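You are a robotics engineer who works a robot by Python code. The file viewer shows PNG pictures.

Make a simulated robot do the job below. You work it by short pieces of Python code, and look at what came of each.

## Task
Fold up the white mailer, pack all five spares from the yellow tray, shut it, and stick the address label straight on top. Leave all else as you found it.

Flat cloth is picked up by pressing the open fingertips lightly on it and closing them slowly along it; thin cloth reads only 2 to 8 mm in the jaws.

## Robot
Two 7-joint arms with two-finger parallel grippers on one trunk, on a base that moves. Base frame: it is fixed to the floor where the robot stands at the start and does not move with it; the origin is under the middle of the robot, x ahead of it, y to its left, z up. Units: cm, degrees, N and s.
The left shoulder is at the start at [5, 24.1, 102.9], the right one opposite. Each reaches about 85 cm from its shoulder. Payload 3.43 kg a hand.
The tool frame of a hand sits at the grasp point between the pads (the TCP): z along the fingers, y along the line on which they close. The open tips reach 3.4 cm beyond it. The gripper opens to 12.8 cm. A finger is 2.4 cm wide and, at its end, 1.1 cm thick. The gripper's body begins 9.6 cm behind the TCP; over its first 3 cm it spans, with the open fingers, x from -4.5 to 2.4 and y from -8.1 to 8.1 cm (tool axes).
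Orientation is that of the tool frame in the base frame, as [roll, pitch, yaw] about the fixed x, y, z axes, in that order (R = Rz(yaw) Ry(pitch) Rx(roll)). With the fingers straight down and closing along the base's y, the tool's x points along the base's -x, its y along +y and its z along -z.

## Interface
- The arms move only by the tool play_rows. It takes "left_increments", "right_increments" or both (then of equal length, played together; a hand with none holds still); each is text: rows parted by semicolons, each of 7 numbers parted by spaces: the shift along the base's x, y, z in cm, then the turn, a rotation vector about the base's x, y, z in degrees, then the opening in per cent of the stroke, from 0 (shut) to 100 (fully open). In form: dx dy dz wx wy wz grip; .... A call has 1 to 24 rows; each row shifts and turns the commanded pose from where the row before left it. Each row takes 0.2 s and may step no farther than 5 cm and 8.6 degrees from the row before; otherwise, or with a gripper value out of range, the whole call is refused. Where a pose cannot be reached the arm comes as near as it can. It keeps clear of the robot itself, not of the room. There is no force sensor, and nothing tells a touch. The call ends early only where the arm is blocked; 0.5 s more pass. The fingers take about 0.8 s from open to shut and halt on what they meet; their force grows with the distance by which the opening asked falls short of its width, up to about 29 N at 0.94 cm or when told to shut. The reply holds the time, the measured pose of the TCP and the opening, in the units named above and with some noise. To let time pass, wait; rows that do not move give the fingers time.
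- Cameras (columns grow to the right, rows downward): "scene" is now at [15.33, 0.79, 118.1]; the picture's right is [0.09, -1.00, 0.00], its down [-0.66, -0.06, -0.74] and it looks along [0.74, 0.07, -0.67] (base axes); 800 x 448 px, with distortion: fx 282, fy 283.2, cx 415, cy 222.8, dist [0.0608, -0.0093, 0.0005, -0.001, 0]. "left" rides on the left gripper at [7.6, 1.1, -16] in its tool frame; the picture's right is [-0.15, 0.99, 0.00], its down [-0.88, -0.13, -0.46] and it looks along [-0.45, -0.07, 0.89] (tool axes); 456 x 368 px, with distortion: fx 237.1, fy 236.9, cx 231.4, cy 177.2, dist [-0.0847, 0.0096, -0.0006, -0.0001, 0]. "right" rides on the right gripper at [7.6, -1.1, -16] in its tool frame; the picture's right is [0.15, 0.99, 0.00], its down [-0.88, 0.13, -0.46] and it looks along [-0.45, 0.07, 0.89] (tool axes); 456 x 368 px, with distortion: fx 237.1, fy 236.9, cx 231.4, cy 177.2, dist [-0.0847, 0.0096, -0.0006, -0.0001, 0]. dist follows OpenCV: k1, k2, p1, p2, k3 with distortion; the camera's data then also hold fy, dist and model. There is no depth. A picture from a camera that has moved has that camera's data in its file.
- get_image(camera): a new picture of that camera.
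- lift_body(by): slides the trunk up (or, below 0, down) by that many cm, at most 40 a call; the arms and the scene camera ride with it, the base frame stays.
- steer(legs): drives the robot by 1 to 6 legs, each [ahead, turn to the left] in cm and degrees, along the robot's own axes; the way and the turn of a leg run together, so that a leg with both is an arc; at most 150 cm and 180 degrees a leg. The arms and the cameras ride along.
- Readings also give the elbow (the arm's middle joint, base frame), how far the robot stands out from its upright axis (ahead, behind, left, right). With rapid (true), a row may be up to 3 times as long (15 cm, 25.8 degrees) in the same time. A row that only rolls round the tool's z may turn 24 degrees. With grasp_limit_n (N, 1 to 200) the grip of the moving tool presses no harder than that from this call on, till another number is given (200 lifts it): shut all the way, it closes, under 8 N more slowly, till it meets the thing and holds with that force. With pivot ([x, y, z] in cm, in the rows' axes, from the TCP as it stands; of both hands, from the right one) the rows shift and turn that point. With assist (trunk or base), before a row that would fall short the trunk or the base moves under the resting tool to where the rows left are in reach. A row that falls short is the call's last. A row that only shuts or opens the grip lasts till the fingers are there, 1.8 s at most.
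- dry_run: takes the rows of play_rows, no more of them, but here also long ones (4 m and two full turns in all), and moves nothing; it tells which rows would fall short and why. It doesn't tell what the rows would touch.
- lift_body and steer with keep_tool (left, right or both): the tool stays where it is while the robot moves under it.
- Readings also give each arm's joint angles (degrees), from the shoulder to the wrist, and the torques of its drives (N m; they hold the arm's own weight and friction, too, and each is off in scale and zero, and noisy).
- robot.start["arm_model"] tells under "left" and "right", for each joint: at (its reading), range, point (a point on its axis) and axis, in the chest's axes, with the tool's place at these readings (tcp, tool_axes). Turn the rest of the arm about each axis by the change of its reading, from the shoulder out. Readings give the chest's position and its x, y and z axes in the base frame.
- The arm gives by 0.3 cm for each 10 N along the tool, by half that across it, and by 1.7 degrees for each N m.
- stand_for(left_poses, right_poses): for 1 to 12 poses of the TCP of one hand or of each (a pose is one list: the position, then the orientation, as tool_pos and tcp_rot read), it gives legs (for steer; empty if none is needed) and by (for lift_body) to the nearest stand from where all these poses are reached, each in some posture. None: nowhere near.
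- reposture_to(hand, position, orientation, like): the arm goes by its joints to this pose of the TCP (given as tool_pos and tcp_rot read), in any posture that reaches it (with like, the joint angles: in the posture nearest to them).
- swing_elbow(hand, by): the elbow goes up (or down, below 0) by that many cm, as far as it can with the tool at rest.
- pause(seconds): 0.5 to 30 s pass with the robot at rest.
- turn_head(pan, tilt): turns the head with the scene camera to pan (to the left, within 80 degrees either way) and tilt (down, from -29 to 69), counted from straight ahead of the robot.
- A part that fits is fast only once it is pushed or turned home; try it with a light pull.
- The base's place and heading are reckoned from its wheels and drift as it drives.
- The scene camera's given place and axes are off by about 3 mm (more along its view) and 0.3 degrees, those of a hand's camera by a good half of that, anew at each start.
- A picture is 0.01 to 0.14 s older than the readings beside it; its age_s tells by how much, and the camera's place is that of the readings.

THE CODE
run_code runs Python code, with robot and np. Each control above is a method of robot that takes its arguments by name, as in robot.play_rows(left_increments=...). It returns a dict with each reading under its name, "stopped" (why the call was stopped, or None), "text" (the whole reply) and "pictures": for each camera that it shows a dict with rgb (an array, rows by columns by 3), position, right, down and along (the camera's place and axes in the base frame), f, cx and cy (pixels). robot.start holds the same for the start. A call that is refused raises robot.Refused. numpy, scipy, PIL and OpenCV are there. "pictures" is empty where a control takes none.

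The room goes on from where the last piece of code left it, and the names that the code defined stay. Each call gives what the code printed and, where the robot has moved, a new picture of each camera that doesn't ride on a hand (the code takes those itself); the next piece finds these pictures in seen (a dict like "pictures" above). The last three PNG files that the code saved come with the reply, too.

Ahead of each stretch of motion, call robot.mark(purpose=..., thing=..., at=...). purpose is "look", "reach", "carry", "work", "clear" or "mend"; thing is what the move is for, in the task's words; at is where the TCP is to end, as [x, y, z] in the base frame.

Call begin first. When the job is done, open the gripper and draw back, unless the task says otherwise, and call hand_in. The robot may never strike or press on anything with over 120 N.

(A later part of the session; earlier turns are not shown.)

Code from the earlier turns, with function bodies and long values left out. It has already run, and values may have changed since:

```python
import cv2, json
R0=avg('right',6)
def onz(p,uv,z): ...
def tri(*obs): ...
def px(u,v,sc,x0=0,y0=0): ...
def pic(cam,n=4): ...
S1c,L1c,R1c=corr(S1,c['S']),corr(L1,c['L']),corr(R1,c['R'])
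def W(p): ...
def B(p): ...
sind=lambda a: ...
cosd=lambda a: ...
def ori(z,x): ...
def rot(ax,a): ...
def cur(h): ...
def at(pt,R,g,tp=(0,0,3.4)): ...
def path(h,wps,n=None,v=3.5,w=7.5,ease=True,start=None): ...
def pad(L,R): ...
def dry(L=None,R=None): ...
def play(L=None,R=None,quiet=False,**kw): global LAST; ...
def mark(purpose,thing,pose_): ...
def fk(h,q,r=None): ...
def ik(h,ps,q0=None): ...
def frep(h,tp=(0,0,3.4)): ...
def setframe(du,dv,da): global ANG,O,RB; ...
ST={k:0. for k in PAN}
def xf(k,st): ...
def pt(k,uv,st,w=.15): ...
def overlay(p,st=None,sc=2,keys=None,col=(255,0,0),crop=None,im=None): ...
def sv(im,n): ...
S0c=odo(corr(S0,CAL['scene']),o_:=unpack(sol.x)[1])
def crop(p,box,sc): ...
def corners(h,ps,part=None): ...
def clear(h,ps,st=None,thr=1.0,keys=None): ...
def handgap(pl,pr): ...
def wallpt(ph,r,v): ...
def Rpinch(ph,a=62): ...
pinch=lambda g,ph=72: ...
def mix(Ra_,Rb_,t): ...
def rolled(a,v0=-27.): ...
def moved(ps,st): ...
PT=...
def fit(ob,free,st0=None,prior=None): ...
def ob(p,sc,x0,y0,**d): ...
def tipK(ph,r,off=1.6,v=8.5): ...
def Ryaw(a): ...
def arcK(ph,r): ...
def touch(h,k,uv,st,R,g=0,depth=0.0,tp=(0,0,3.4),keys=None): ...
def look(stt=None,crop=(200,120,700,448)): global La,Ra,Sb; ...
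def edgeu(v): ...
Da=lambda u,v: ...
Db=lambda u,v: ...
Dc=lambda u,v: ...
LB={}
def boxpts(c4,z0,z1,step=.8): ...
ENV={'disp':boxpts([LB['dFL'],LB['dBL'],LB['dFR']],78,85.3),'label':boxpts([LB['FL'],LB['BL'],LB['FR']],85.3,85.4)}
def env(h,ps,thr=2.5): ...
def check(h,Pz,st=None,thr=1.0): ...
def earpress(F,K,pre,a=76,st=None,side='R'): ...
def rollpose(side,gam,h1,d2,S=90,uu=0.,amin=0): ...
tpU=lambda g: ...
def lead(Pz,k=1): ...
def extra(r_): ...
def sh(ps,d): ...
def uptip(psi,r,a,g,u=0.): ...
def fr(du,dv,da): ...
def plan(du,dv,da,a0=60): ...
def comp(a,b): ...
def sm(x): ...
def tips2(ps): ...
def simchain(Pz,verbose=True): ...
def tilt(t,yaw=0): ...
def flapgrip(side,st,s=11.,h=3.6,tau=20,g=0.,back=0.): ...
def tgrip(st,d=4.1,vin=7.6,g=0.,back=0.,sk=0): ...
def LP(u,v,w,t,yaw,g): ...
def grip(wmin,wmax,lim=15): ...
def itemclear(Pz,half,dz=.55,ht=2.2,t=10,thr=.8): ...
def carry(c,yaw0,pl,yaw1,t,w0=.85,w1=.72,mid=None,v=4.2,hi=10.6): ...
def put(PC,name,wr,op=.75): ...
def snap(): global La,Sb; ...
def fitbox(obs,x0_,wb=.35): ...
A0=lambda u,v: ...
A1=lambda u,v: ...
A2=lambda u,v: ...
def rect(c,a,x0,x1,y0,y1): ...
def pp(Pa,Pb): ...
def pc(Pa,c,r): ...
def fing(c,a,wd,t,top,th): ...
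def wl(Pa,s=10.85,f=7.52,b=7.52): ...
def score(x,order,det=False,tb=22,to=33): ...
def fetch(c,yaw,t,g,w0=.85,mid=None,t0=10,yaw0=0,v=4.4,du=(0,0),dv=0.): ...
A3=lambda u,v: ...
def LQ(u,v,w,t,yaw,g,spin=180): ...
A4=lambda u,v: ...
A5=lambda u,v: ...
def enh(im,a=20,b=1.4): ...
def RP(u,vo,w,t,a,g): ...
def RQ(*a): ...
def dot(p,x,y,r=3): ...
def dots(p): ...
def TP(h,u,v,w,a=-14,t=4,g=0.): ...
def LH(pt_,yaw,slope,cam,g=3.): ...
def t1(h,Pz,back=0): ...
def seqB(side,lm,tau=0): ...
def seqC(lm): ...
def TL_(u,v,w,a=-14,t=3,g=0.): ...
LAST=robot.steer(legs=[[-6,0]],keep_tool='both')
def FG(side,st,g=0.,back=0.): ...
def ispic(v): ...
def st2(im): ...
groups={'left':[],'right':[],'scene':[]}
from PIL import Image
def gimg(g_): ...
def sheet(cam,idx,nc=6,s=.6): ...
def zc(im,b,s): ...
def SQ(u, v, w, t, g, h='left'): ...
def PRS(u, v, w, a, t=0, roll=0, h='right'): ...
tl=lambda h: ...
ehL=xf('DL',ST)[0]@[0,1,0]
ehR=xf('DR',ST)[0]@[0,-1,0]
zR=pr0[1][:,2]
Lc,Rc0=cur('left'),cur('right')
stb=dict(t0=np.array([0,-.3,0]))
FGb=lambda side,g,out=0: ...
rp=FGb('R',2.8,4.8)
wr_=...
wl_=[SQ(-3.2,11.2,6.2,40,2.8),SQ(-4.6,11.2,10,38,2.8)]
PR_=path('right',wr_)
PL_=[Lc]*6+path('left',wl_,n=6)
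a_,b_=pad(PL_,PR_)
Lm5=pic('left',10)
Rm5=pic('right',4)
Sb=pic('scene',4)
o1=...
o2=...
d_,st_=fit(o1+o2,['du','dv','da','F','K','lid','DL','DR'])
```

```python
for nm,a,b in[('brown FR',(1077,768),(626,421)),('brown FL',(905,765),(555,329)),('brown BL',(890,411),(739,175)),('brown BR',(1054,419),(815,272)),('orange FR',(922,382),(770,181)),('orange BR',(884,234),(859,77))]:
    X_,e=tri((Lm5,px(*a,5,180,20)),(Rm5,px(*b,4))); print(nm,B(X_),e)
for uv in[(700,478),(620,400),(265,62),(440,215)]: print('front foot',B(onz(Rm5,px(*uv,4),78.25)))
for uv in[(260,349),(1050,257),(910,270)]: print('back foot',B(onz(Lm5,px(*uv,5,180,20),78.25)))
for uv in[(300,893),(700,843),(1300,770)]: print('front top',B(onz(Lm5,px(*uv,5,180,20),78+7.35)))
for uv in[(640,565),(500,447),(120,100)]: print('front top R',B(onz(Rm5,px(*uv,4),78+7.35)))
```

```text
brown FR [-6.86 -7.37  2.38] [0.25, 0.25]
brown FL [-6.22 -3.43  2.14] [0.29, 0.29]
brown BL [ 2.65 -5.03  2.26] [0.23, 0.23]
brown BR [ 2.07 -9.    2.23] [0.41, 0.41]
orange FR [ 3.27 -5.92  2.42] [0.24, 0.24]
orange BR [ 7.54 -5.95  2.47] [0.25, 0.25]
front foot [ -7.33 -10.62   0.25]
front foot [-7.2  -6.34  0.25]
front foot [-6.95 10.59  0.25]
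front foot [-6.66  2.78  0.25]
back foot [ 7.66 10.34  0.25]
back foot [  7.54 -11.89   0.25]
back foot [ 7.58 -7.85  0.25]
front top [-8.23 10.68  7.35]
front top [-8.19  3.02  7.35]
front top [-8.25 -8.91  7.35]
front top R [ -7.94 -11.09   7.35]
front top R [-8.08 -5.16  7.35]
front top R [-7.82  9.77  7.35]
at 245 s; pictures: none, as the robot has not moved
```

```python
setframe(.15,-.3,-.25); ST.update(F=84.5,K=86,lid=-2,DL=53,DR=50.5)
ehL=xf('DL',ST)[0]@[0,1,0]; ehR=xf('DR',ST)[0]@[0,-1,0]
Lc=cur('left'); gl,gr=FG('L',{},g=2.6),FG('R',{},g=2.6)
wl_=[at((-3,13.5,15),mix(gl[1],Lc[1],.5),2.8),(gl[0]+ehL*5.4,mix(gl[1],Lc[1],.04),2.8),sh(gl,ehL*2.4),gl]
PL_=path('left',wl_); PR_=[cur('right')]*(len(PL_)-4)+path('right',[sh(gr,ehR*2.4),gr],n=4)
check('left',PL_,thr=.8); check('right',PR_,thr=.8); o=dry(PL_,PR_); print(len(PL_))
if 'short' not in o['text']:
    mark('reach','dust flaps of the mailer',gl)
    play(PL_,PR_); frep('left'); frep('right')
    La=pic('left',1); Ra=pic('right',1); sv(np.vstack([overlay(La)[:560],overlay(Ra)[:560]]),'l.png')
```

```text
every row is in reach
10
left tcp [ 6.58 12.83 20.53] err [ 0.09 -0.11 -0.07] rot err [-0.22 -0.32 -0.21] w 2.59 q [102.4, 21.1, -99.2, 63.9, -73.6, 95.1, 4.4] tau [15.88, -0.14, 5.83, -1.41, -0.1, -0.03, 0.25]
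right tcp [  6.46 -13.04  20.39] err [-0.14  0.03 -0.2 ] rot err [-0.   -0.04  0.29] w 2.59 q [101.8, 16.5, -98.4, 62.4, -73.5, 95.1, 6.2] tau [16.23, 0.68, 5.45, -1.44, 0.07, 0.05, 0.05]
left pt [ 6.21 12.86 17.13] err [ 0.08 -0.08 -0.08] roterr [-0.29 -0.2  -0.19] w 2.59 tau [15.88, -0.14, 5.83, -1.41, -0.1, -0.03]
right pt [  6.12 -13.04  17.11] err [-0.12  0.03 -0.09] roterr [-0.01 -0.08  0.22] w 2.59 tau [16.23, 0.68, 5.45, -1.44, 0.07, 0.05]
at 248 s; pictures: scene, l.png
```

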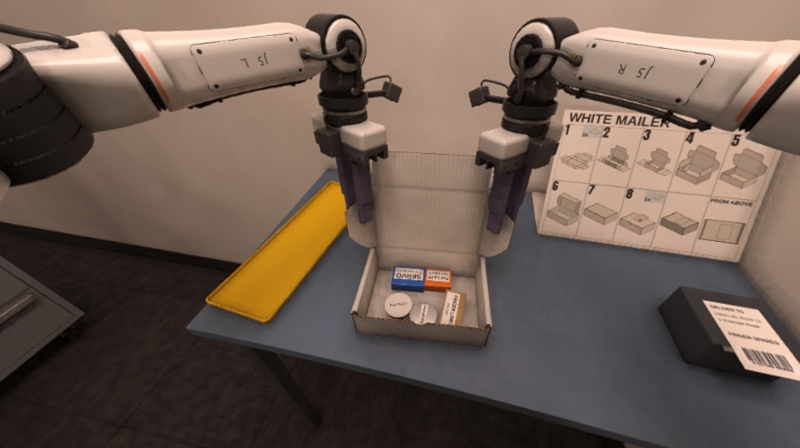

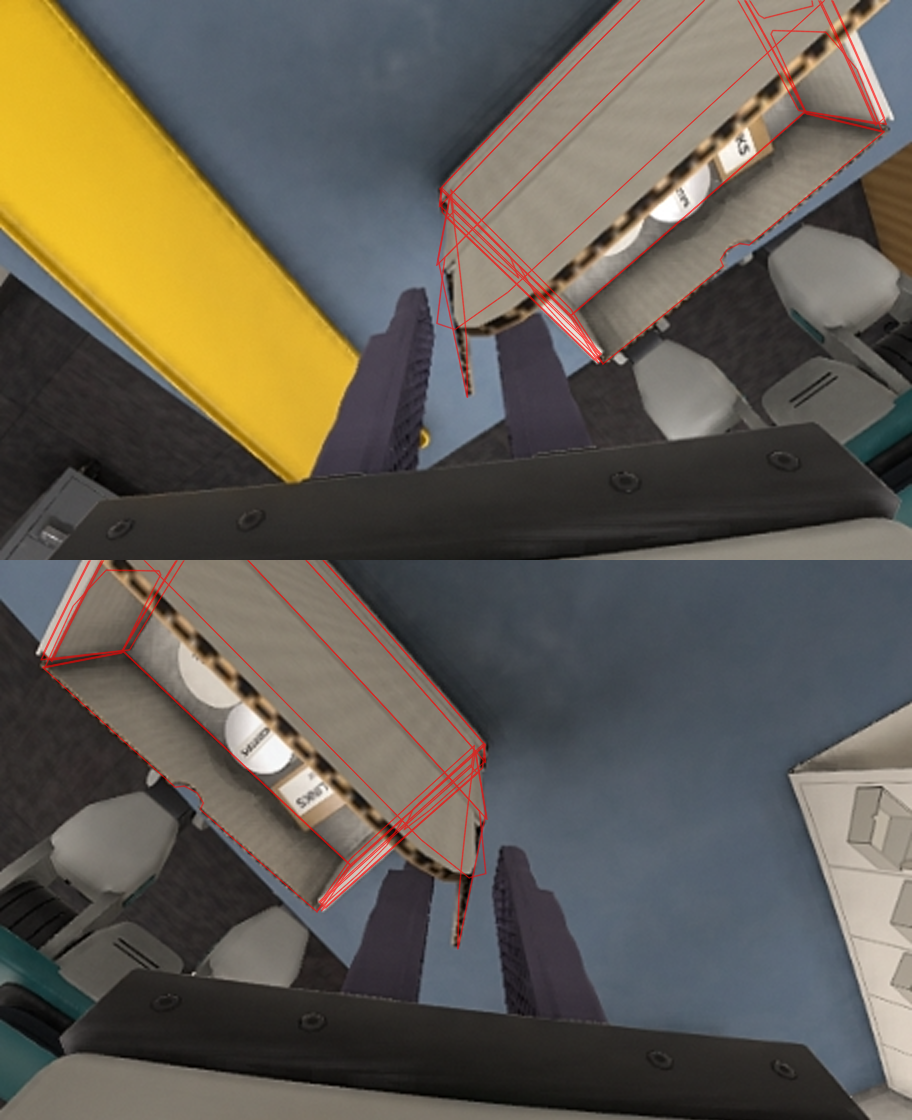

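```python
seq=[(-2,56),(-2,63),(-2,71),(-2,79),(-2,87),(-1,93),(3,96),(10,97),(17,97),(24,97),(31,97),(38,97),(44,97),(48,97),(50,97)]
sts=[dict(lid=l,DL=d+(1.5 if d<60 else 0),DR=d-(1 if d<60 else 0)) for l,d in seq]
cmp_=lambda l:np.array([-.55,0,-.12])*max(l,0)/50
GL_=[FG('L',{},g=0.)]+[sh(FG('L',s_),cmp_(s_['lid'])) for s_ in sts]; GR_=[FG('R',{},g=0.)]+[sh(FG('R',s_),cmp_(s_['lid'])) for s_ in sts]
o=dry(GL_,GR_)
if 'short' not in o['text']:
    mark('work','dust flaps and lid of the mailer',GR_[-1])
    play(GL_,GR_); ST.update(K=88,lid=48,DL=97,DR=97)
    frep('left'); frep('right')
    Sb=pic('scene',4); La=pic('left',4); Ra=pic('right',4)
    sv(crop(Sb,(330,225,510,355),7),'s.png'); sv(np.vstack([crop(La,(200,80,456,250),4),crop(Ra,(0,80,256,250),4)]),'l.png'); sv(np.vstack([overlay(La,None,4,crop=(200,80,456,250)),overlay(Ra,None,4,crop=(0,80,256,250))]),'o.png')
```

```text
every row is in reach
left tcp [-4.23 10.21 13.86] err [0.06 0.03 0.28] rot err [-0.34 -0.1   0.16] w 0.2 q [104.9, 32.8, -121.1, 137.1, -143.9, 80.9, 123.3] tau [9.37, -2.13, 5.45, 0.22, -0.79, -0.74, 0.1]
right tcp [ -4.23 -10.29  13.6 ] err [ 0.06 -0.1   0.02] rot err [ 0.25 -0.19 -0.34] w 0.22 q [107.3, 20.2, -121.8, 132.6, -138.3, 82.5, 131.8] tau [11.16, -1.78, 6.79, -0.47, -1.15, -0.5, -0.21]
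left pt [-1.82 10.34 11.32] err [0.02 0.15 0.1 ] roterr [-0.43 -0.03  0.14] w 0.2 tau [9.37, -2.13, 5.45, 0.22, -0.79, -0.74]
right pt [ -1.91 -10.3   11.09] err [-0.06 -0.12 -0.13] roterr [ 0.26 -0.19 -0.34] w 0.22 tau [11.16, -1.78, 6.79, -0.47, -1.15, -0.5]
at 252 s; pictures: scene, s.png, l.png, o.png
```

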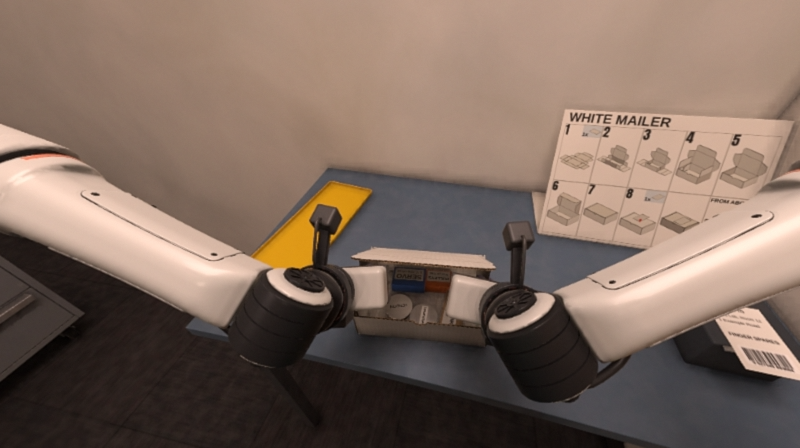

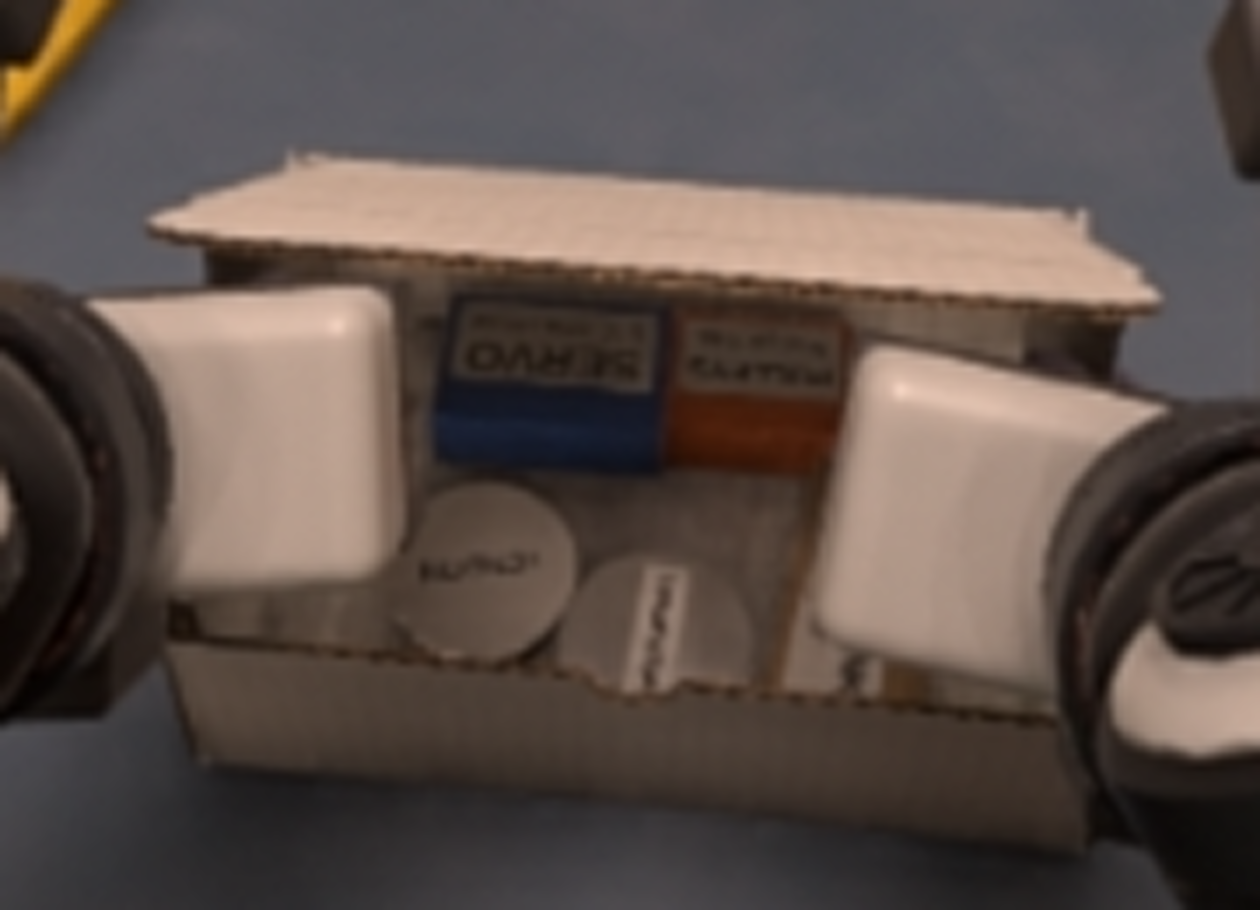

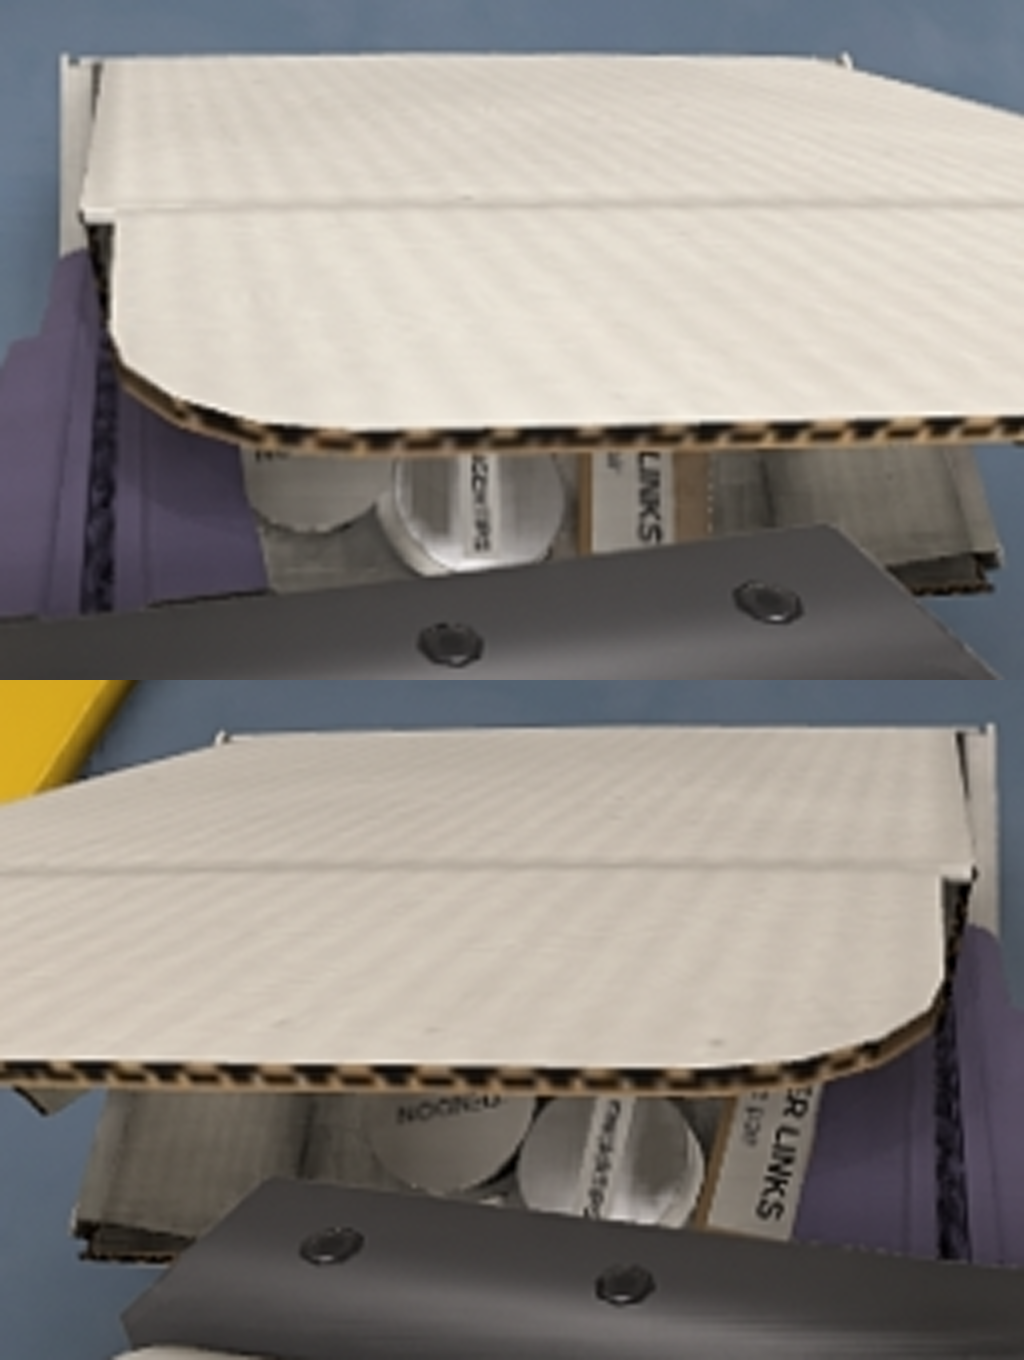

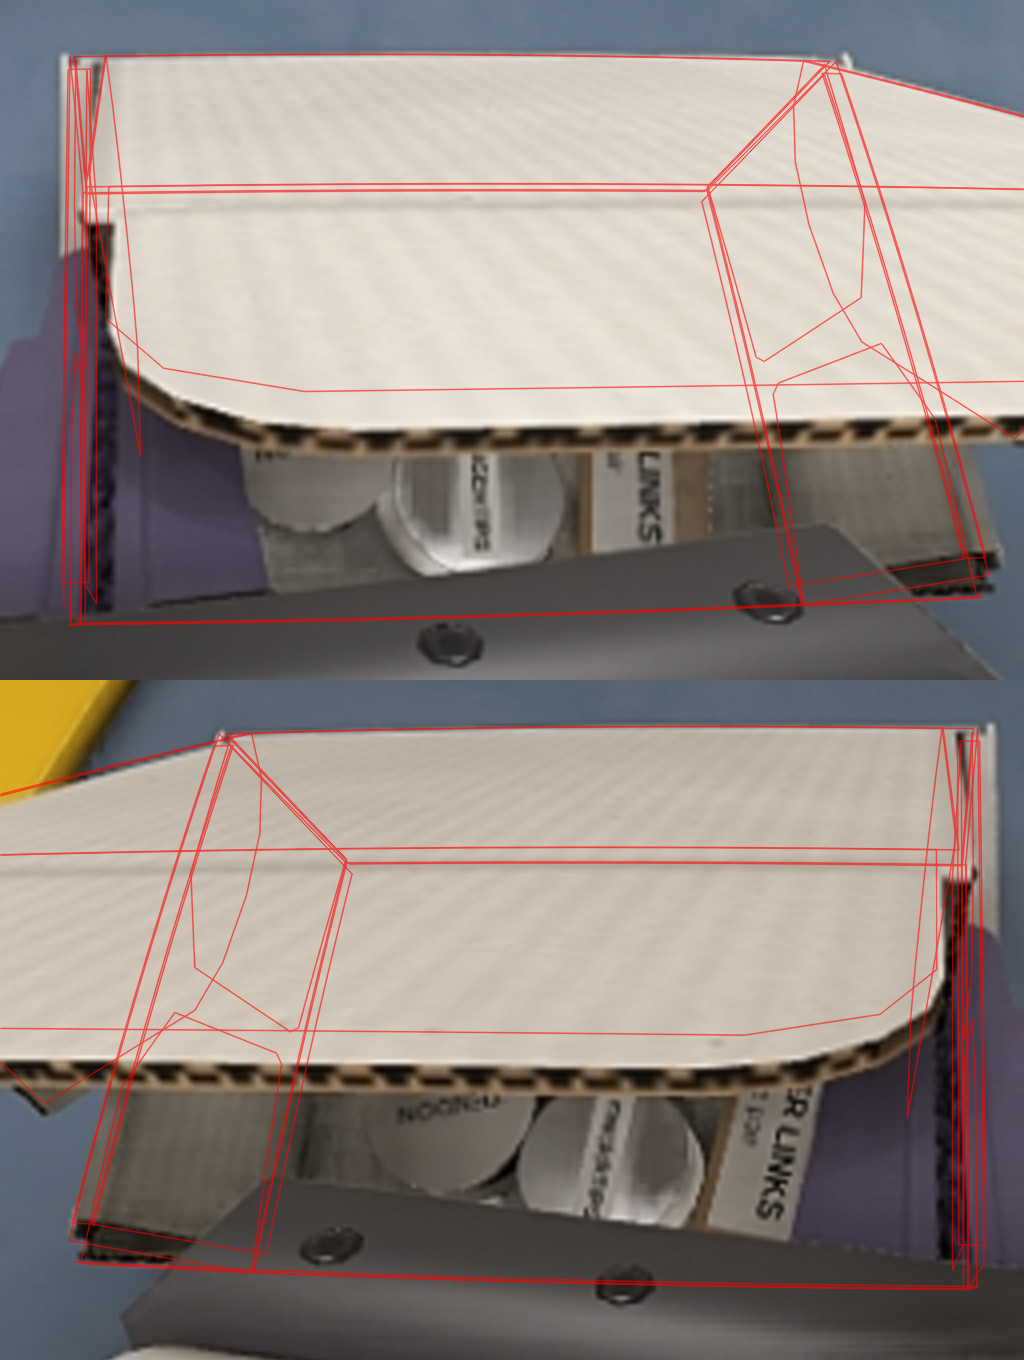

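```python
PT['tL']=('T',(36.7,8.5)); PT['tR']=('T',(36.7,-8.5))
o1=ob(Sb,7,330,225,notch=(638,700),cFR=(1080,848))+ob(La,4,200,80,shL=(83,218),nL=(103,60),fR=(993,592),tL=(290,445))+ob(Ra,4,0,80,shR=(973,197),nR=(957,51),fL=(80,577),tR=(745,405))
d_,st_=fit(o1,['du','dv','da','F','K','lid','T'])
sv(np.vstack([overlay(La,st_,4,crop=(200,80,456,250)),overlay(Ra,st_,4,crop=(0,80,256,250))]),'o.png')
sv(overlay(Sb,st_,7,crop=(330,225,510,355)),'s.png')
```

```text
{'du': -0.05, 'dv': -0.09, 'da': -0.05, 'F': 84.99, 'K': 88.14, 'lid': 49.25, 'T': -0.93} res cm [0.2  0.04 0.15 0.16 0.27 0.18 0.15 0.35 0.08 0.11]
at 252 s; pictures: o.png, s.png
```

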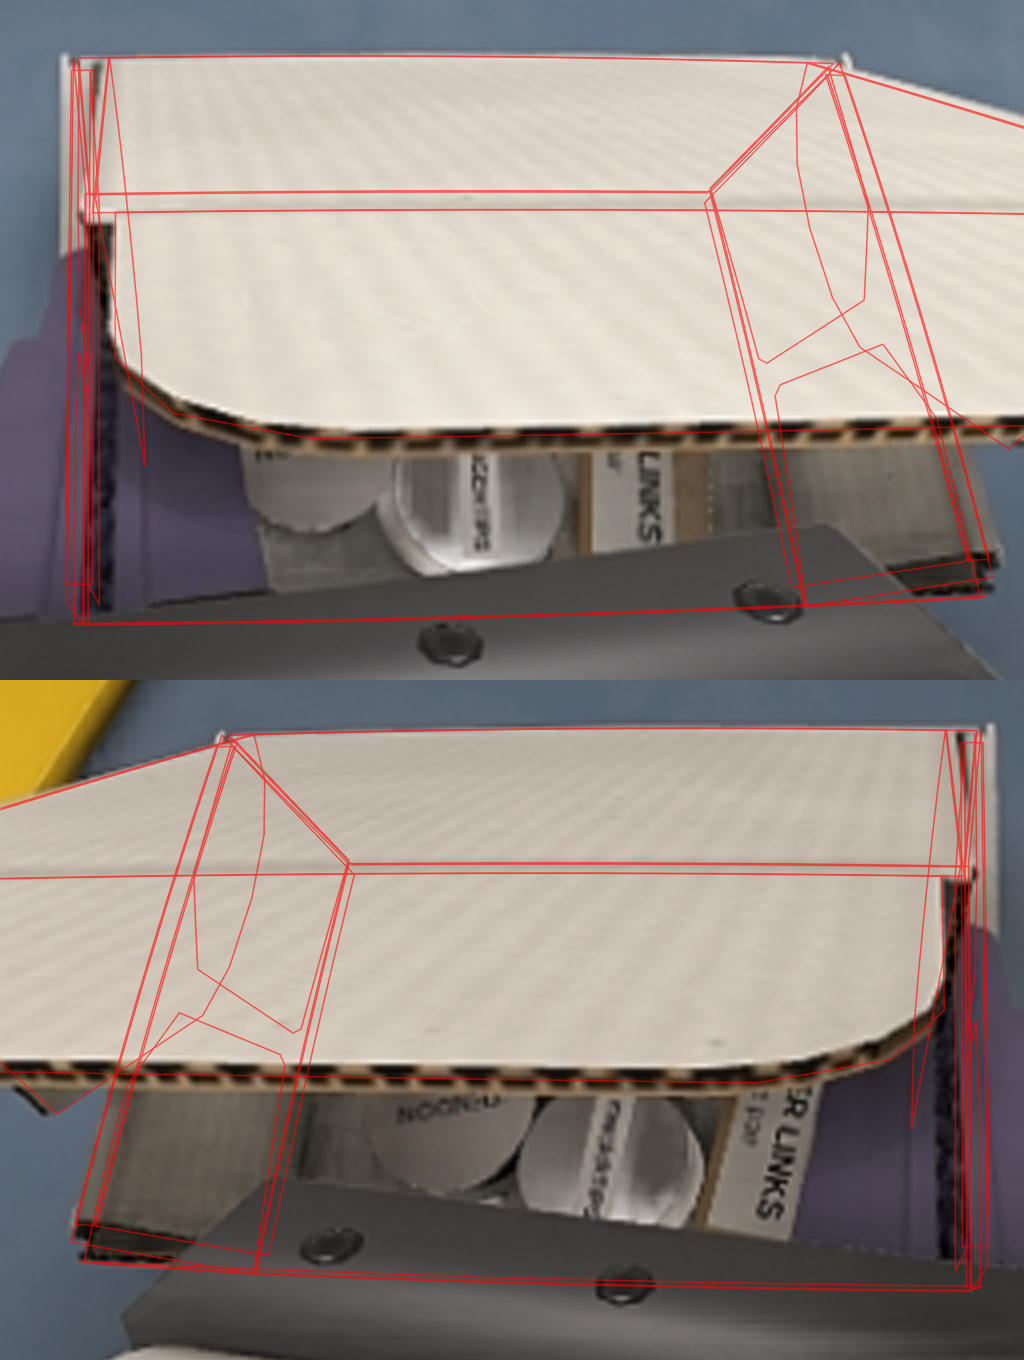

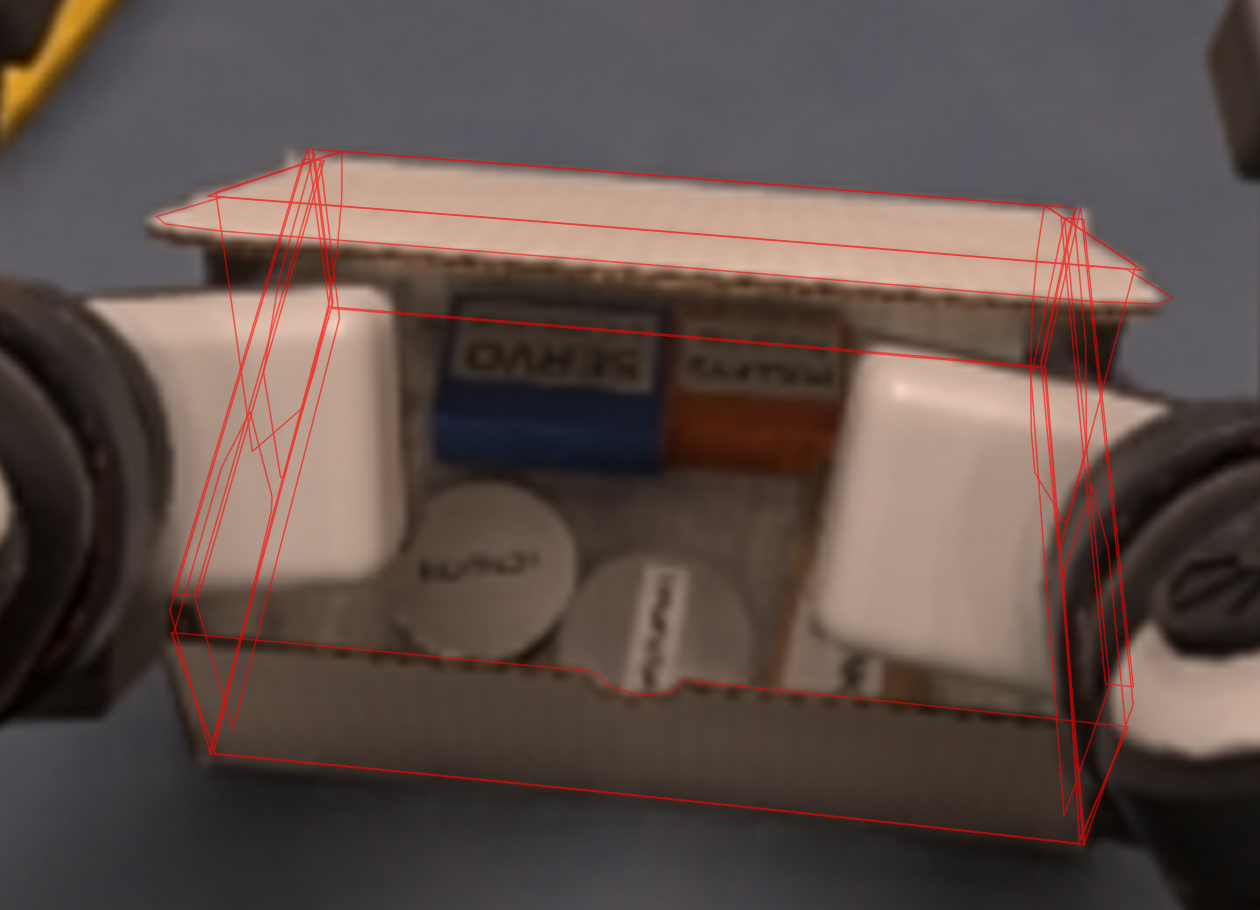

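```python
print({k:(B(v).min(0).round(1),B(v).max(0).round(1)) for k,v in ENV.items()}); print(B(LB) if not isinstance(LB,dict) else {k:B(v) for k,v in LB.items()})
am=robot.start['arm_model']['right']; print(am if not isinstance(am,dict) else {k:(v if k!='joints' else [(j['range']) for j in v]) for k,v in am.items()})
```

```text
{'disp': (array([ -7.5, -58.3,   0. ]), array([  4.4, -45.1,   7.3])), 'label': (array([-10.6, -55.8,   7.3]), array([  1.7, -46.9,   7.4])), 'card': (array([ 18.5, -70.8,   0. ]), array([ 32.6, -27.8,  30. ]))}
{'FL': array([ -9.69, -46.88,   7.24]), 'FR': array([-10.64, -54.38,   7.43]), 'BL': array([  1.73, -48.3 ,   7.26]), 'BR': array([  0.77, -55.8 ,   7.4 ]), 'dFL': array([ -6.28, -45.06,   7.33]), 'dBL': array([  4.41, -46.44,   7.22]), 'dFR': array([ -7.46, -56.91,   7.03]), 'bFL': array([ -6.25, -45.11,   0.36])}
{'at': [110.5, 34.92, -73.42, 96.3, -68.18, 115.16, -111.11], 'range': [[-66.0, 170.0], [-23.0, 147.0], [-147.0, 147.0], [2.0, 144.0], [-164.0, 164.0], [-115.0, 115.0], [-172.0, 172.0]], 'point': [[5.0, -17.68, 0.0], [5.0, -24.12, 0.0], [12.14, -29.44, 2.67], [29.64, -40.29, 9.82], [34.39, -33.15, 14.57], [41.07, -15.94, 23.25], [41.07, -15.94, 17.75]], 'axis': [[0.0, -1.0, 0.0], [0.3502, 0.0, -0.9367], [0.768, -0.5725, 0.2872], [-0.4887, -0.2339, 0.8405], [0.3272, 0.8439, 0.4251], [-0.9325, 0.3612, 0.0005], [-0.0005, 0.0001, -1.0]], 'slides': [False, False, False, False, False, False, False], 'tcp': [41.06, -15.93, -0.35], 'tool_axes': [[-1.0, 0.0011, 0.0005], [0.0011, 1.0, 0.0001], [-0.0005, 0.0001, -1.0]]}
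at 252 s; pictures: none, as the robot has not moved
```

```python
ST.update(F=85,K=88.1,lid=49.3,T=0,DL=97,DR=89)
def TG(st,g=0.,back=0.): return tgrip(st,d=4.35,vin=8.6,g=g,back=back,sk=12)
Rc0=cur('right'); zc_=Rc0[1][:,2]
t0=TG({},g=2.4,back=4.2)
r_open=[(Rc0[0],Rc0[1],2.2)]
w1=(Rc0[0]-zc_*2.6+[0,-.3,0],Rc0[1],2.4); w2=(Rc0[0]-zc_*4.9+[0,-.8,0],Rc0[1],2.4)
tipw2=w2[0]+zc_*3.4
wr_=[w1,w2,at(tipw2+[-.5,-3.5,.5],mix(Rc0[1],t0[1],.12),2.4),at((-5.8,-16.5,17.5),mix(Rc0[1],t0[1],.55),2.4),at((-6,-15,20.3),mix(Rc0[1],t0[1],.92),2.4),t0]
RA=path('right',wr_,start=r_open[0]); RBk=[TG({},g=2.4,back=b) for b in(2.6,1.,0.)]
print(len(RA),'tip',tipw2, t0[0]+t0[1][:,2]*3.4)
check('right',RA+RBk,thr=.7); print([handgap(cur('left'),p_) for p_ in RA+RBk])
seqT=[(49.3,t_) for t_ in(4,11,19,27,35,43,51,59,67,75,83,90,94)]+[(54,95),(59,95),(64,95),(68,95),(70.5,95)]
stT=[dict(lid=l,T=t_,DL=89) for l,t_ in seqT]
RT=[TG(s_) for s_ in stT]
for s_,p_ in zip(stT,RT):
    c_={k:v for k,v in {**clear('right',p_,s_,.6),**env('right',p_)}.items() if ':T' not in k}
    if c_: print(s_,c_)
print('T tip',pt('T',(36.7,0),{**ST,**stT[-1]}), 'F top',pt('F',(-14.9,5),ST,.25))
print(t1('right',RA[::2]+RBk[-1:]+RT[::2]+[RT[-1],TG(stT[-1],back=4)]))
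q=None
for p_ in RA[::3]+RBk[-1:]+RT[::4]+[RT[-1],TG(stT[-1],back=5)]:
    q,e=ik('right',p_,q); pts=fk('right',q)[2]; print(q.round(0),round(e,2),'elbow',pts[3].round(0),'wrist',pts[5].round(1))
```

```text
19 tip [ -5.37 -10.99  14.62] [ -5.56 -12.71  19.84]
right 0 {'f+:DR': 0.51}
[6.0, 6.9, 9.7, 12.6, 14.8, 16.9, 18.0, 18.4, 18.6, 18.8, 18.9, 18.9, 18.8, 18.9, 18.9, 18.9, 18.9, 17.7, 16.6, 15.1, 13.5, 12.5]
{'lid': 49.3, 'T': 90, 'DL': 89} {'f+:DR': 0.31}
{'lid': 49.3, 'T': 94, 'DL': 89} {'f+:DR': 0.11}
{'lid': 54, 'T': 95, 'DL': 89} {'f+:DR': 0.06}
{'lid': 59, 'T': 95, 'DL': 89} {'f+:DR': 0.06}
{'lid': 64, 'T': 95, 'DL': 89} {'f+:DR': 0.06}
{'lid': 68, 'T': 95, 'DL': 89} {'f+:DR': 0.06}
{'lid': 70.5, 'T': 95, 'DL': 89} {'f-:F': 0.39, 'f+:eFR': 0.49, 'f+:SR': 0.21, 'f-:SR': 0.5, 'f+:PR': 0.02, 'f-:PR': 0.3, 'f+:IR': 0.15, 'f-:IR': 0.43, 'f+:DR': 0.06}
T tip [-7.81  0.    6.24] F top [-8.15  5.    7.35]
right hand would fall short: row 3 (row 3: joint 4 at its end (1 is at the shoulder); short by 2.3 cm and 11.0 degrees; another posture of the arm reaches the last pose; with 
[ 108.   21. -120.  135. -136.   85.  132.] 0.0 elbow [-15. -36.  45.] wrist [-22.5 -10.4  31.2]
[ 115.   48. -118.  144. -128.   67.  118.] 3.37 elbow [-22. -48.  46.] wrist [-21.6 -19.4  36.2]
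[ 113.   70. -114.  136. -101.   47.   85.] 0.01 elbow [-31. -55.  41.] wrist [-16.9 -28.7  37.3]
[ 102.   76. -107.  121.  -60.   44.   49.] 0.01 elbow [-33. -56.  38.] wrist [-11.2 -35.9  35.3]
[  88.   73. -100.  107.  -29.   53.   27.] 0.01 elbow [-32. -55.  36.] wrist [ -6.5 -40.2  30.4]
[ 76.  66. -97.  93.  -7.  66.  16.] 0.0 elbow [-29. -54.  33.] wrist [ -3.3 -41.9  23.6]
[ 66.  56. -94.  83.   6.  75.  13.] 0.0 elbow [-26. -51.  29.] wrist [ -1.4 -39.1  16. ]
[ 66.  54. -94.  88.   6.  67.  13.] 0.0 elbow [-25. -50.  29.] wrist [ -2.1 -35.   16.6]
[ 66.  54. -93.  88.   5.  68.   9.] 0.0 elbow [-25. -50.  29.] wrist [ -2.  -35.   16.7]
[ 63.  54. -89.  88.  -5.  67. -16.] 0.0 elbow [-25. -50.  28.] wrist [ -1.7 -35.   17.3]
[ 61.  55. -84.  89. -14.  64. -41.] 0.0 elbow [-26. -50.  28.] wrist [ -1.9 -35.   18. ]
[ 58.  55. -79.  91. -20.  59. -63.] 0.0 elbow [-26. -51.  27.] wrist [ -2.2 -35.   18.5]
[ 49.  56. -76.  93. -24.  54. -86.] 0.0 elbow [-28. -51.  25.] wrist [ -5.2 -35.   14.7]
[ 48.  56. -75.  93. -24.  53. -89.] 0.0 elbow [-29. -51.  25.] wrist [ -5.5 -35.   14.1]
[ 48.  61. -74.  90. -22.  60. -91.] 0.0 elbow [-30. -53.  26.] wrist [ -5.2 -39.9  15.1]
at 252 s; pictures: scene
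```

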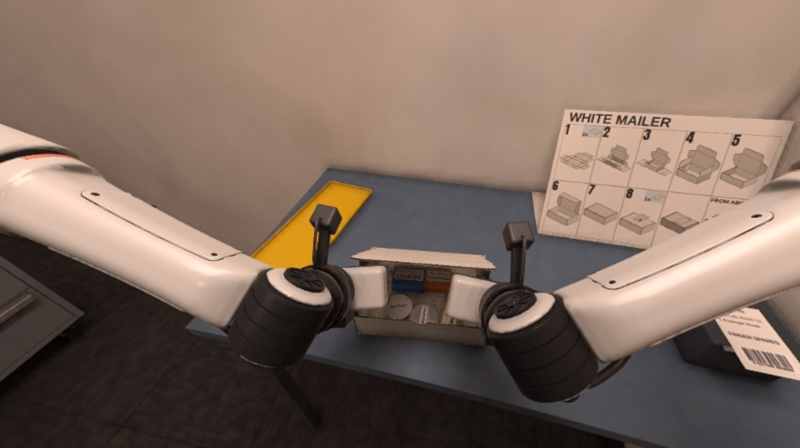

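```python
sv(cv2.resize(S0c['rgb'],None,fx=2,fy=2,interpolation=cv2.INTER_CUBIC),'s.png')
sv(np.hstack([cv2.resize(p['rgb'],None,fx=2,fy=2,interpolation=cv2.INTER_CUBIC) for p in(R0,R1c)]),'r.png')
print(S0c['position'],R0['position'],R1c['position'])
ims=[np.array(Image.open(groups['left'][i]['f'][-1]).convert('RGB')) for i in(13,17,20,23)]
sv(np.vstack([np.hstack(ims[:2]),np.hstack(ims[2:])]),'l.png')
```

```text
[ 15.78   0.52 117.58] [ 33.44 -17.04 118.45] [ 49.51   2.59 130.92]
at 252 s; pictures: s.png, r.png, l.png
```

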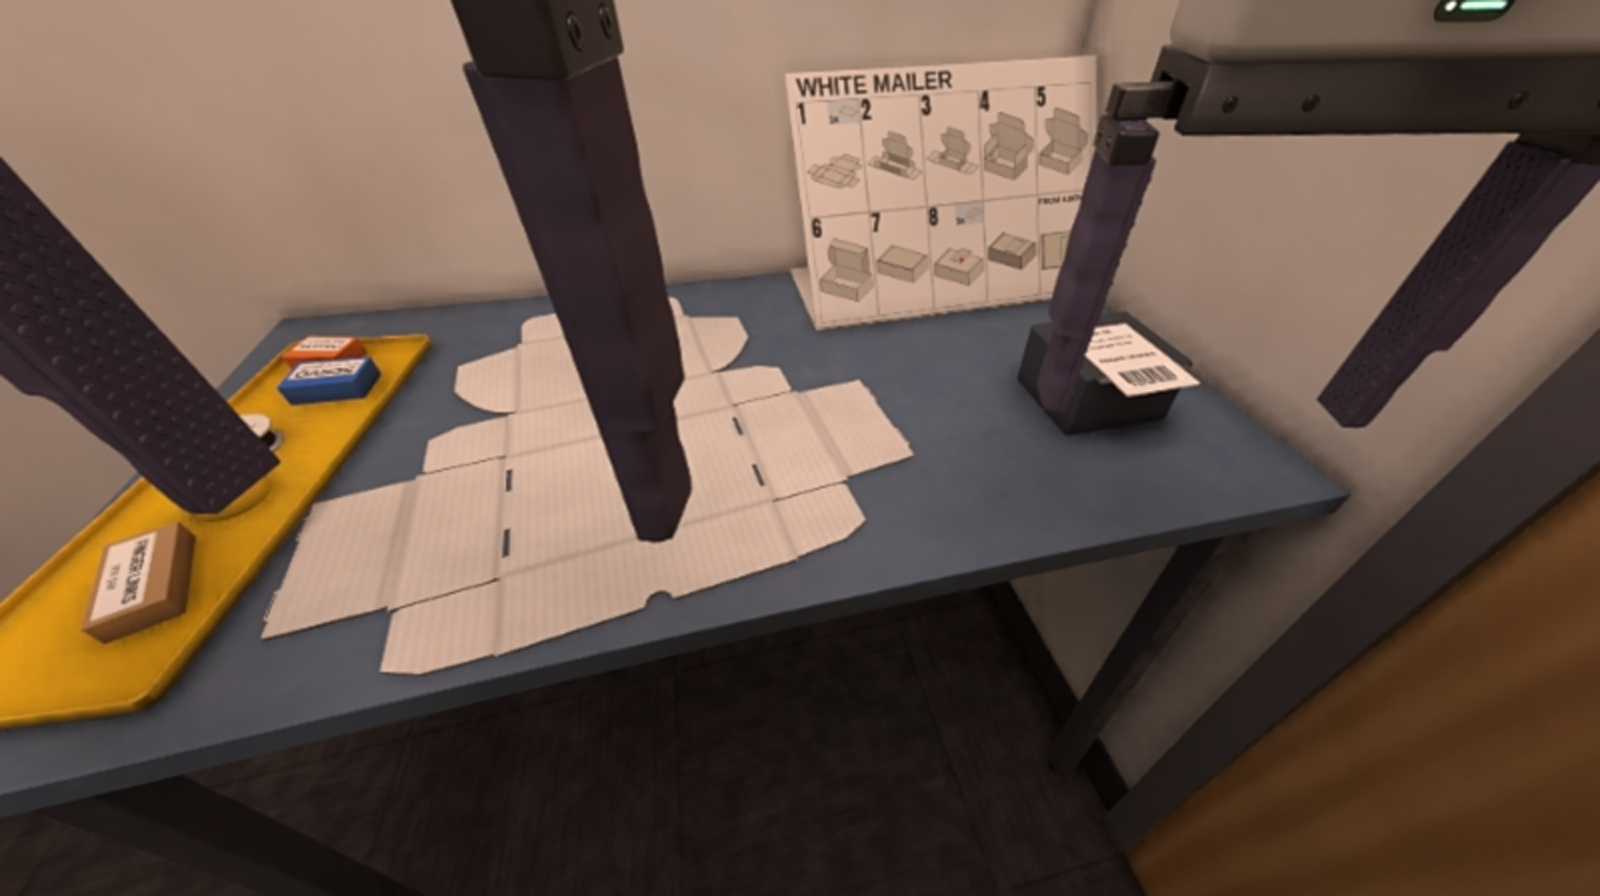

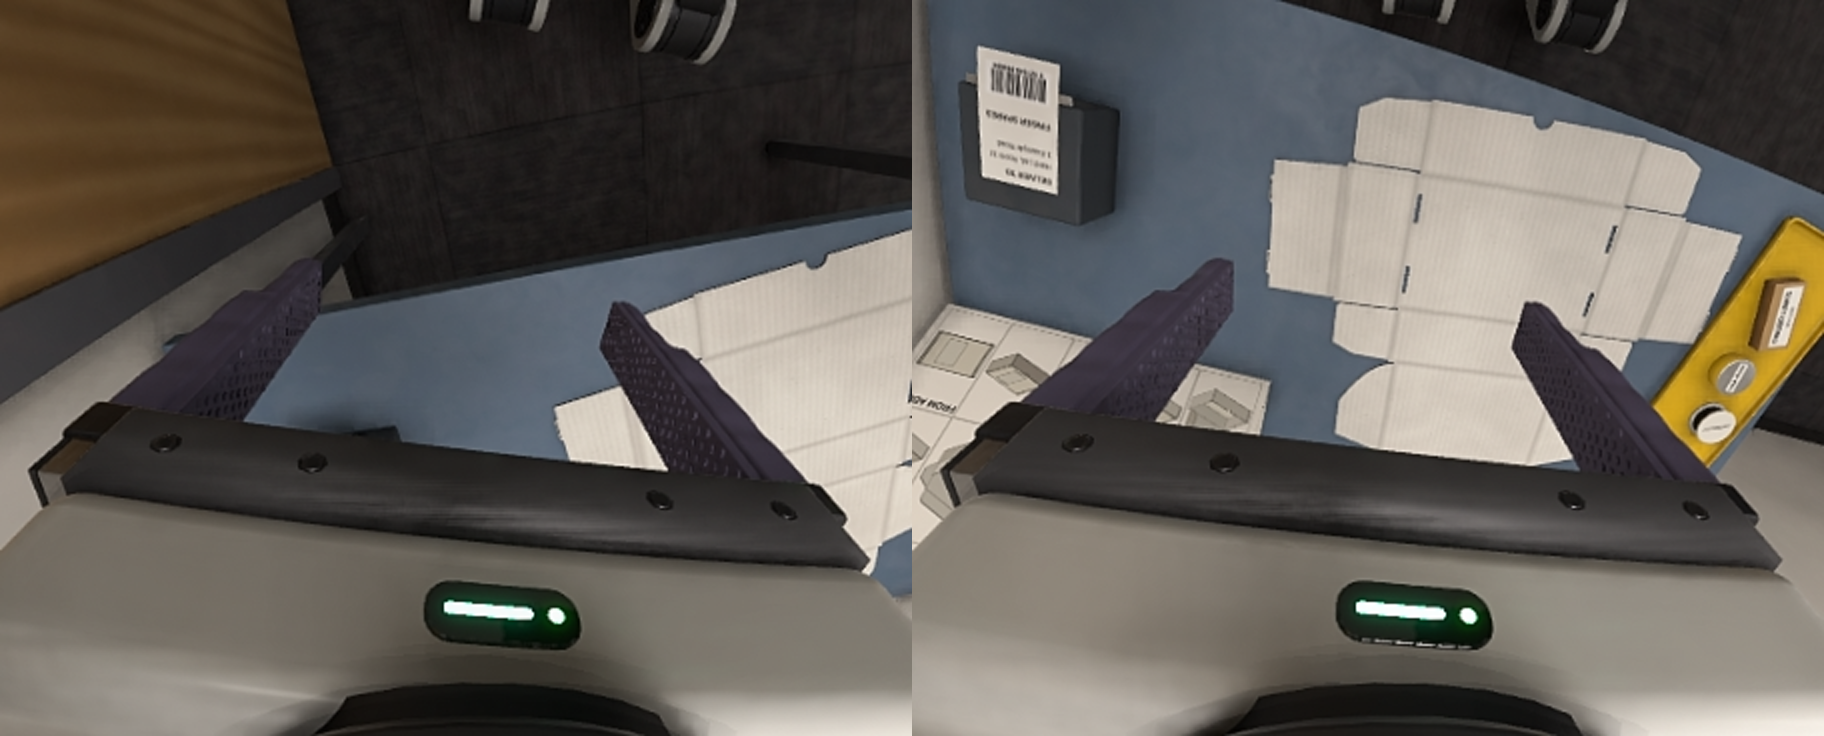

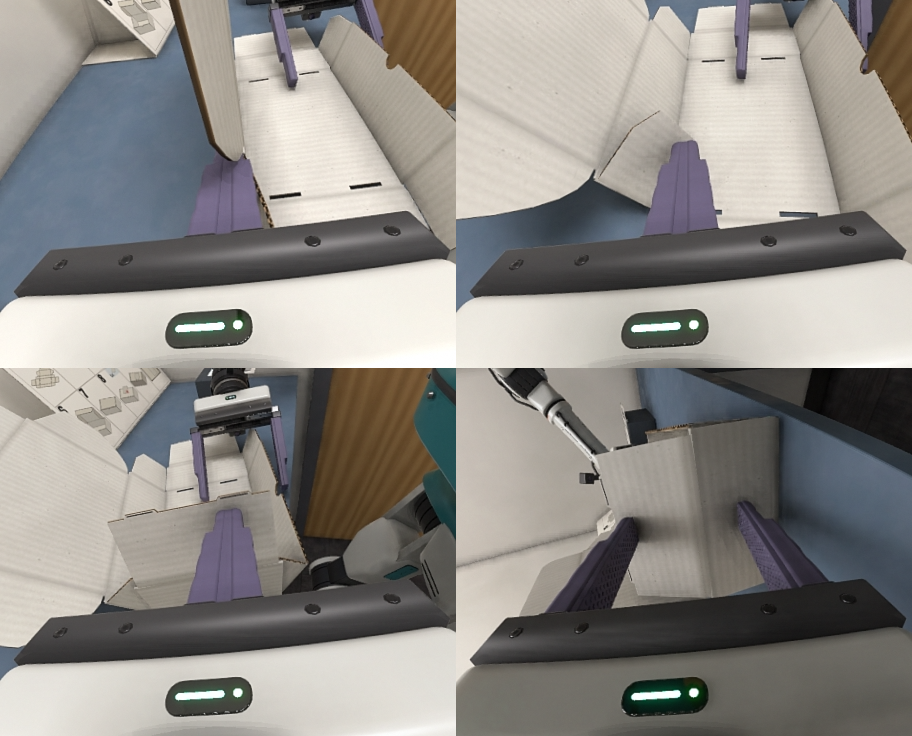

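```python
for nm,p,uv,z in[('table FR',S0c,(1348,495),78),('table right edge',S0c,(1205,378),78),('door foot a',R0,(292,15),0),('door foot b',R0,(330,165),0),('frame foot',R0,(342,185),0),('frame foot S',S0c,(1105,825),0),('skirting',S0c,(1000,640),0),('door S',S0c,(1128,855),0)]:
    X_=onz(p,px(*uv,2),z); print(nm,X_.round(1),B(X_).round(1))
print(W([-33,-56,38]),LAST['right_elbow'],LAST['text'])
```

```text
table FR [ 57.5 -43.1  78. ] [-22.  -63.6   0. ]
table right edge [ 75.7 -37.6  78. ] [ -3.2 -66.7   0. ]
door foot a [ 17.9 -56.3   0. ] [-63.3 -58.1 -78. ]
door foot b [ 48.  -46.8   0. ] [-32.1 -62.8 -78. ]
frame foot [ 52.3 -43.7   0. ] [-27.  -61.9 -78. ]
frame foot S [ 52.2 -43.9   0. ] [-27.1 -62.  -78. ]
skirting [ 85.2 -30.3   0. ] [  8.5 -64.3 -78. ]
door S [ 48.3 -46.5  -0. ] [-31.7 -62.6 -78. ]
[ 44.25 -41.1  116.  ] [52.09, -14.21, 122.86] t: 252.0
left_tool_pos: [40.89, 31.02, 91.86]
left_tcp_rot: [172.3, -45.6, 36.7]
left_width: 0.2
left_joint angles: [104.9, 32.8, -121.1, 137.1, -143.9, 80.9, 123.3]
left_joint torques: [9.37, -2.13, 5.45, 0.22, -0.79, -0.74, 0.1]
left_elbow: [16.9, 49.52, 121.14]
right_tool_pos: [49.93, 12.62, 91.6]
right_tcp_rot: [-172.4, -45.7, 15.5]
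right_width: 0.22
right_joint angles: [107.3, 20.2, -121.8, 132.6, -138.3, 82.5, 131.8]
right_joint torques: [11.16, -1.78, 6.79, -0.47, -1.15, -0.5, -0.21]
right_elbow: [52.09, -14.21, 122.86]
left joints allow a turn about the tool's z of: [320.0, -90.0]
right joints allow a turn about the tool's z of: [80.0, -340.0]
trunk travel left (down, up): [-32.1, 8.0]
robot x, y, heading: [6.61, 0.18, 26.9]
stands out: [47.6, 28.0, 46.4, 40.2]
chest position: [6.83, 0.19, 115.12]
chest axes: [[0.8929, 0.4503, 0.0], [-0.4503, 0.8929, 0.0002], [0.0001, -0.0001, 1.0]]
head pan, tilt: [5.4, 41.9]
at 252 s; pictures: none, as the robot has not moved
```

```python
ST.update(DL=89,DR=97)
def TG(st,g=0.,back=0.,d=4.35,vin=8.6,sk=12):
    st={**ST,**st}; Rk,tk=xf('T',st); ed=Rk@[1,0,0]; ev=Rk@[0,1,0]
    z=-cosd(sk)*ev+sind(sk)*ed
    return at(pt('T',(29.8+d,vin),st,.12)-z*back,ori(z,-ed),g)
Lc=cur('left'); zc_=Lc[1][:,2]; tip0=Lc[0]+zc_*3.4
t0=TG({},g=2.4,back=4.0)
up=lambda a,R=Lc[1]: rot((0,1,0),a)@R       # toward vertical
l_open=[(Lc[0],Lc[1],2.2)]
Rw3=up(15); Rw4=rot((1,0,0),-14)@up(30)
wl_=[at(tip0-zc_*2.4+[0,.3,0],Lc[1],2.4),at(tip0-zc_*4.6+[.2,1.,.2],up(5),2.4),at((-4.9,13.8,15.2),Rw3,2.4),at((-4.9,15.5,16.2),Rw4,2.4),at((-5.3,15.8,18.3),mix(Rw4,t0[1],.45),2.4),at((-5.8,14.5,20),mix(Rw4,t0[1],.88),2.4),t0]
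LA=path('left',wl_,start=l_open[0]); LBk=[TG({},g=2.4,back=b) for b in(2.6,1.,0.)]
print(len(LA)); check('left',LA+LBk,thr=.7); print([handgap(p_,cur('right')) for p_ in LA+LBk])
stT=[dict(lid=l,T=t_,DR=89) for l,t_ in seqT]
LT=[TG(s_) for s_ in stT]
dry(LA+LBk[-1:])
print(t1('left',LA[::2]+LBk[-1:]+LT[::2]+[LT[-1],TG(stT[-1],back=4)]))
q=None
for p_ in LA[::2]+LBk[-1:]+LT[::4]+[LT[-1],TG(stT[-1],back=5)]:
    q,e=ik('left',p_,q); pts=fk('left',q)[2]; print(q.round(0),round(e,2),'elbow',pts[3].round(0),'wrist',pts[5].round(1))
```

```text
20
left 0 {'f-:DL': 0.52}
left 2 {'f+:T': 0.29, 'f+:DL': 0.62}
[6.0, 7.0, 9.2, 11.2, 13.1, 14.8, 16.6, 17.9, 18.0, 18.2, 18.3, 18.3, 18.2, 18.2, 18.2, 18.3, 18.3, 18.4, 17.2, 16.4, 15.1, 13.5, 12.5]
every row is in reach
every row is in reach
[ 105.   33. -120.  140. -142.   84.  124.] 0.0 elbow [-18.  37.  43.] wrist [-22.5  10.4  31.1]
[ 113.   44. -112.  139. -118.   77.  106.] 0.0 elbow [-22.  42.  46.] wrist [-19.8  13.3  37.7]
[ 113.   56. -107.  131. -100.   69.   85.] 0.0 elbow [-26.  46.  44.] wrist [-15.1  18.7  40.6]
[ 109.   63. -104.  122.  -83.   66.   69.] 0.0 elbow [-29.  48.  42.] wrist [-11.1  24.1  41.3]
[ 104.   67. -101.  114.  -67.   64.   55.] 0.0 elbow [-31.  50.  40.] wrist [-8.2 29.6 40.3]
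[ 98.  69. -98. 106. -51.  65.  42.] 0.0 elbow [-31.  50.  39.] wrist [-5.6 34.3 37.8]
[ 90.  69. -96.  98. -36.  67.  33.] 0.0 elbow [-31.  50.  37.] wrist [-3.7 37.7 34. ]
[ 83.  67. -94.  90. -22.  72.  25.] 0.0 elbow [-30.  50.  35.] wrist [-2.3 40.  29.2]
[ 75.  64. -93.  84. -10.  77.  19.] 0.0 elbow [-29.  49.  33.] wrist [-1.6 41.1 23.8]
[ 66.  59. -92.  78.   1.  82.  16.] 0.0 elbow [-28.  47.  30.] wrist [-1.4 39.9 17.7]
[ 64.  56. -91.  83.   4.  75.  15.] 0.0 elbow [-27.  47.  29.] wrist [-2.1 35.  16.6]
[ 64.  56. -90.  83.   3.  75.  12.] 0.0 elbow [-27.  47.  29.] wrist [-2.  35.  16.7]
[ 62.  56. -86.  83.  -6.  75. -14.] 0.0 elbow [-27.  47.  28.] wrist [-1.7 35.  17.3]
[ 59.  57. -81.  85. -15.  72. -41.] 0.0 elbow [-28.  47.  28.] wrist [-1.8 35.  18. ]
[ 56.  57. -76.  86. -21.  68. -64.] 0.0 elbow [-28.  47.  27.] wrist [-2.2 35.  18.5]
[ 48.  59. -74.  89. -24.  62. -88.] 0.0 elbow [-30.  47.  26.] wrist [-5.2 35.  14.7]
[ 47.  59. -73.  89. -24.  61. -91.] 0.0 elbow [-31.  47.  25.] wrist [-5.5 35.  14.1]
[ 47.  62. -72.  84. -22.  69. -92.] 0.0 elbow [-32.  48.  27.] wrist [-5.2 39.9 15.1]
at 252 s; pictures: scene
```

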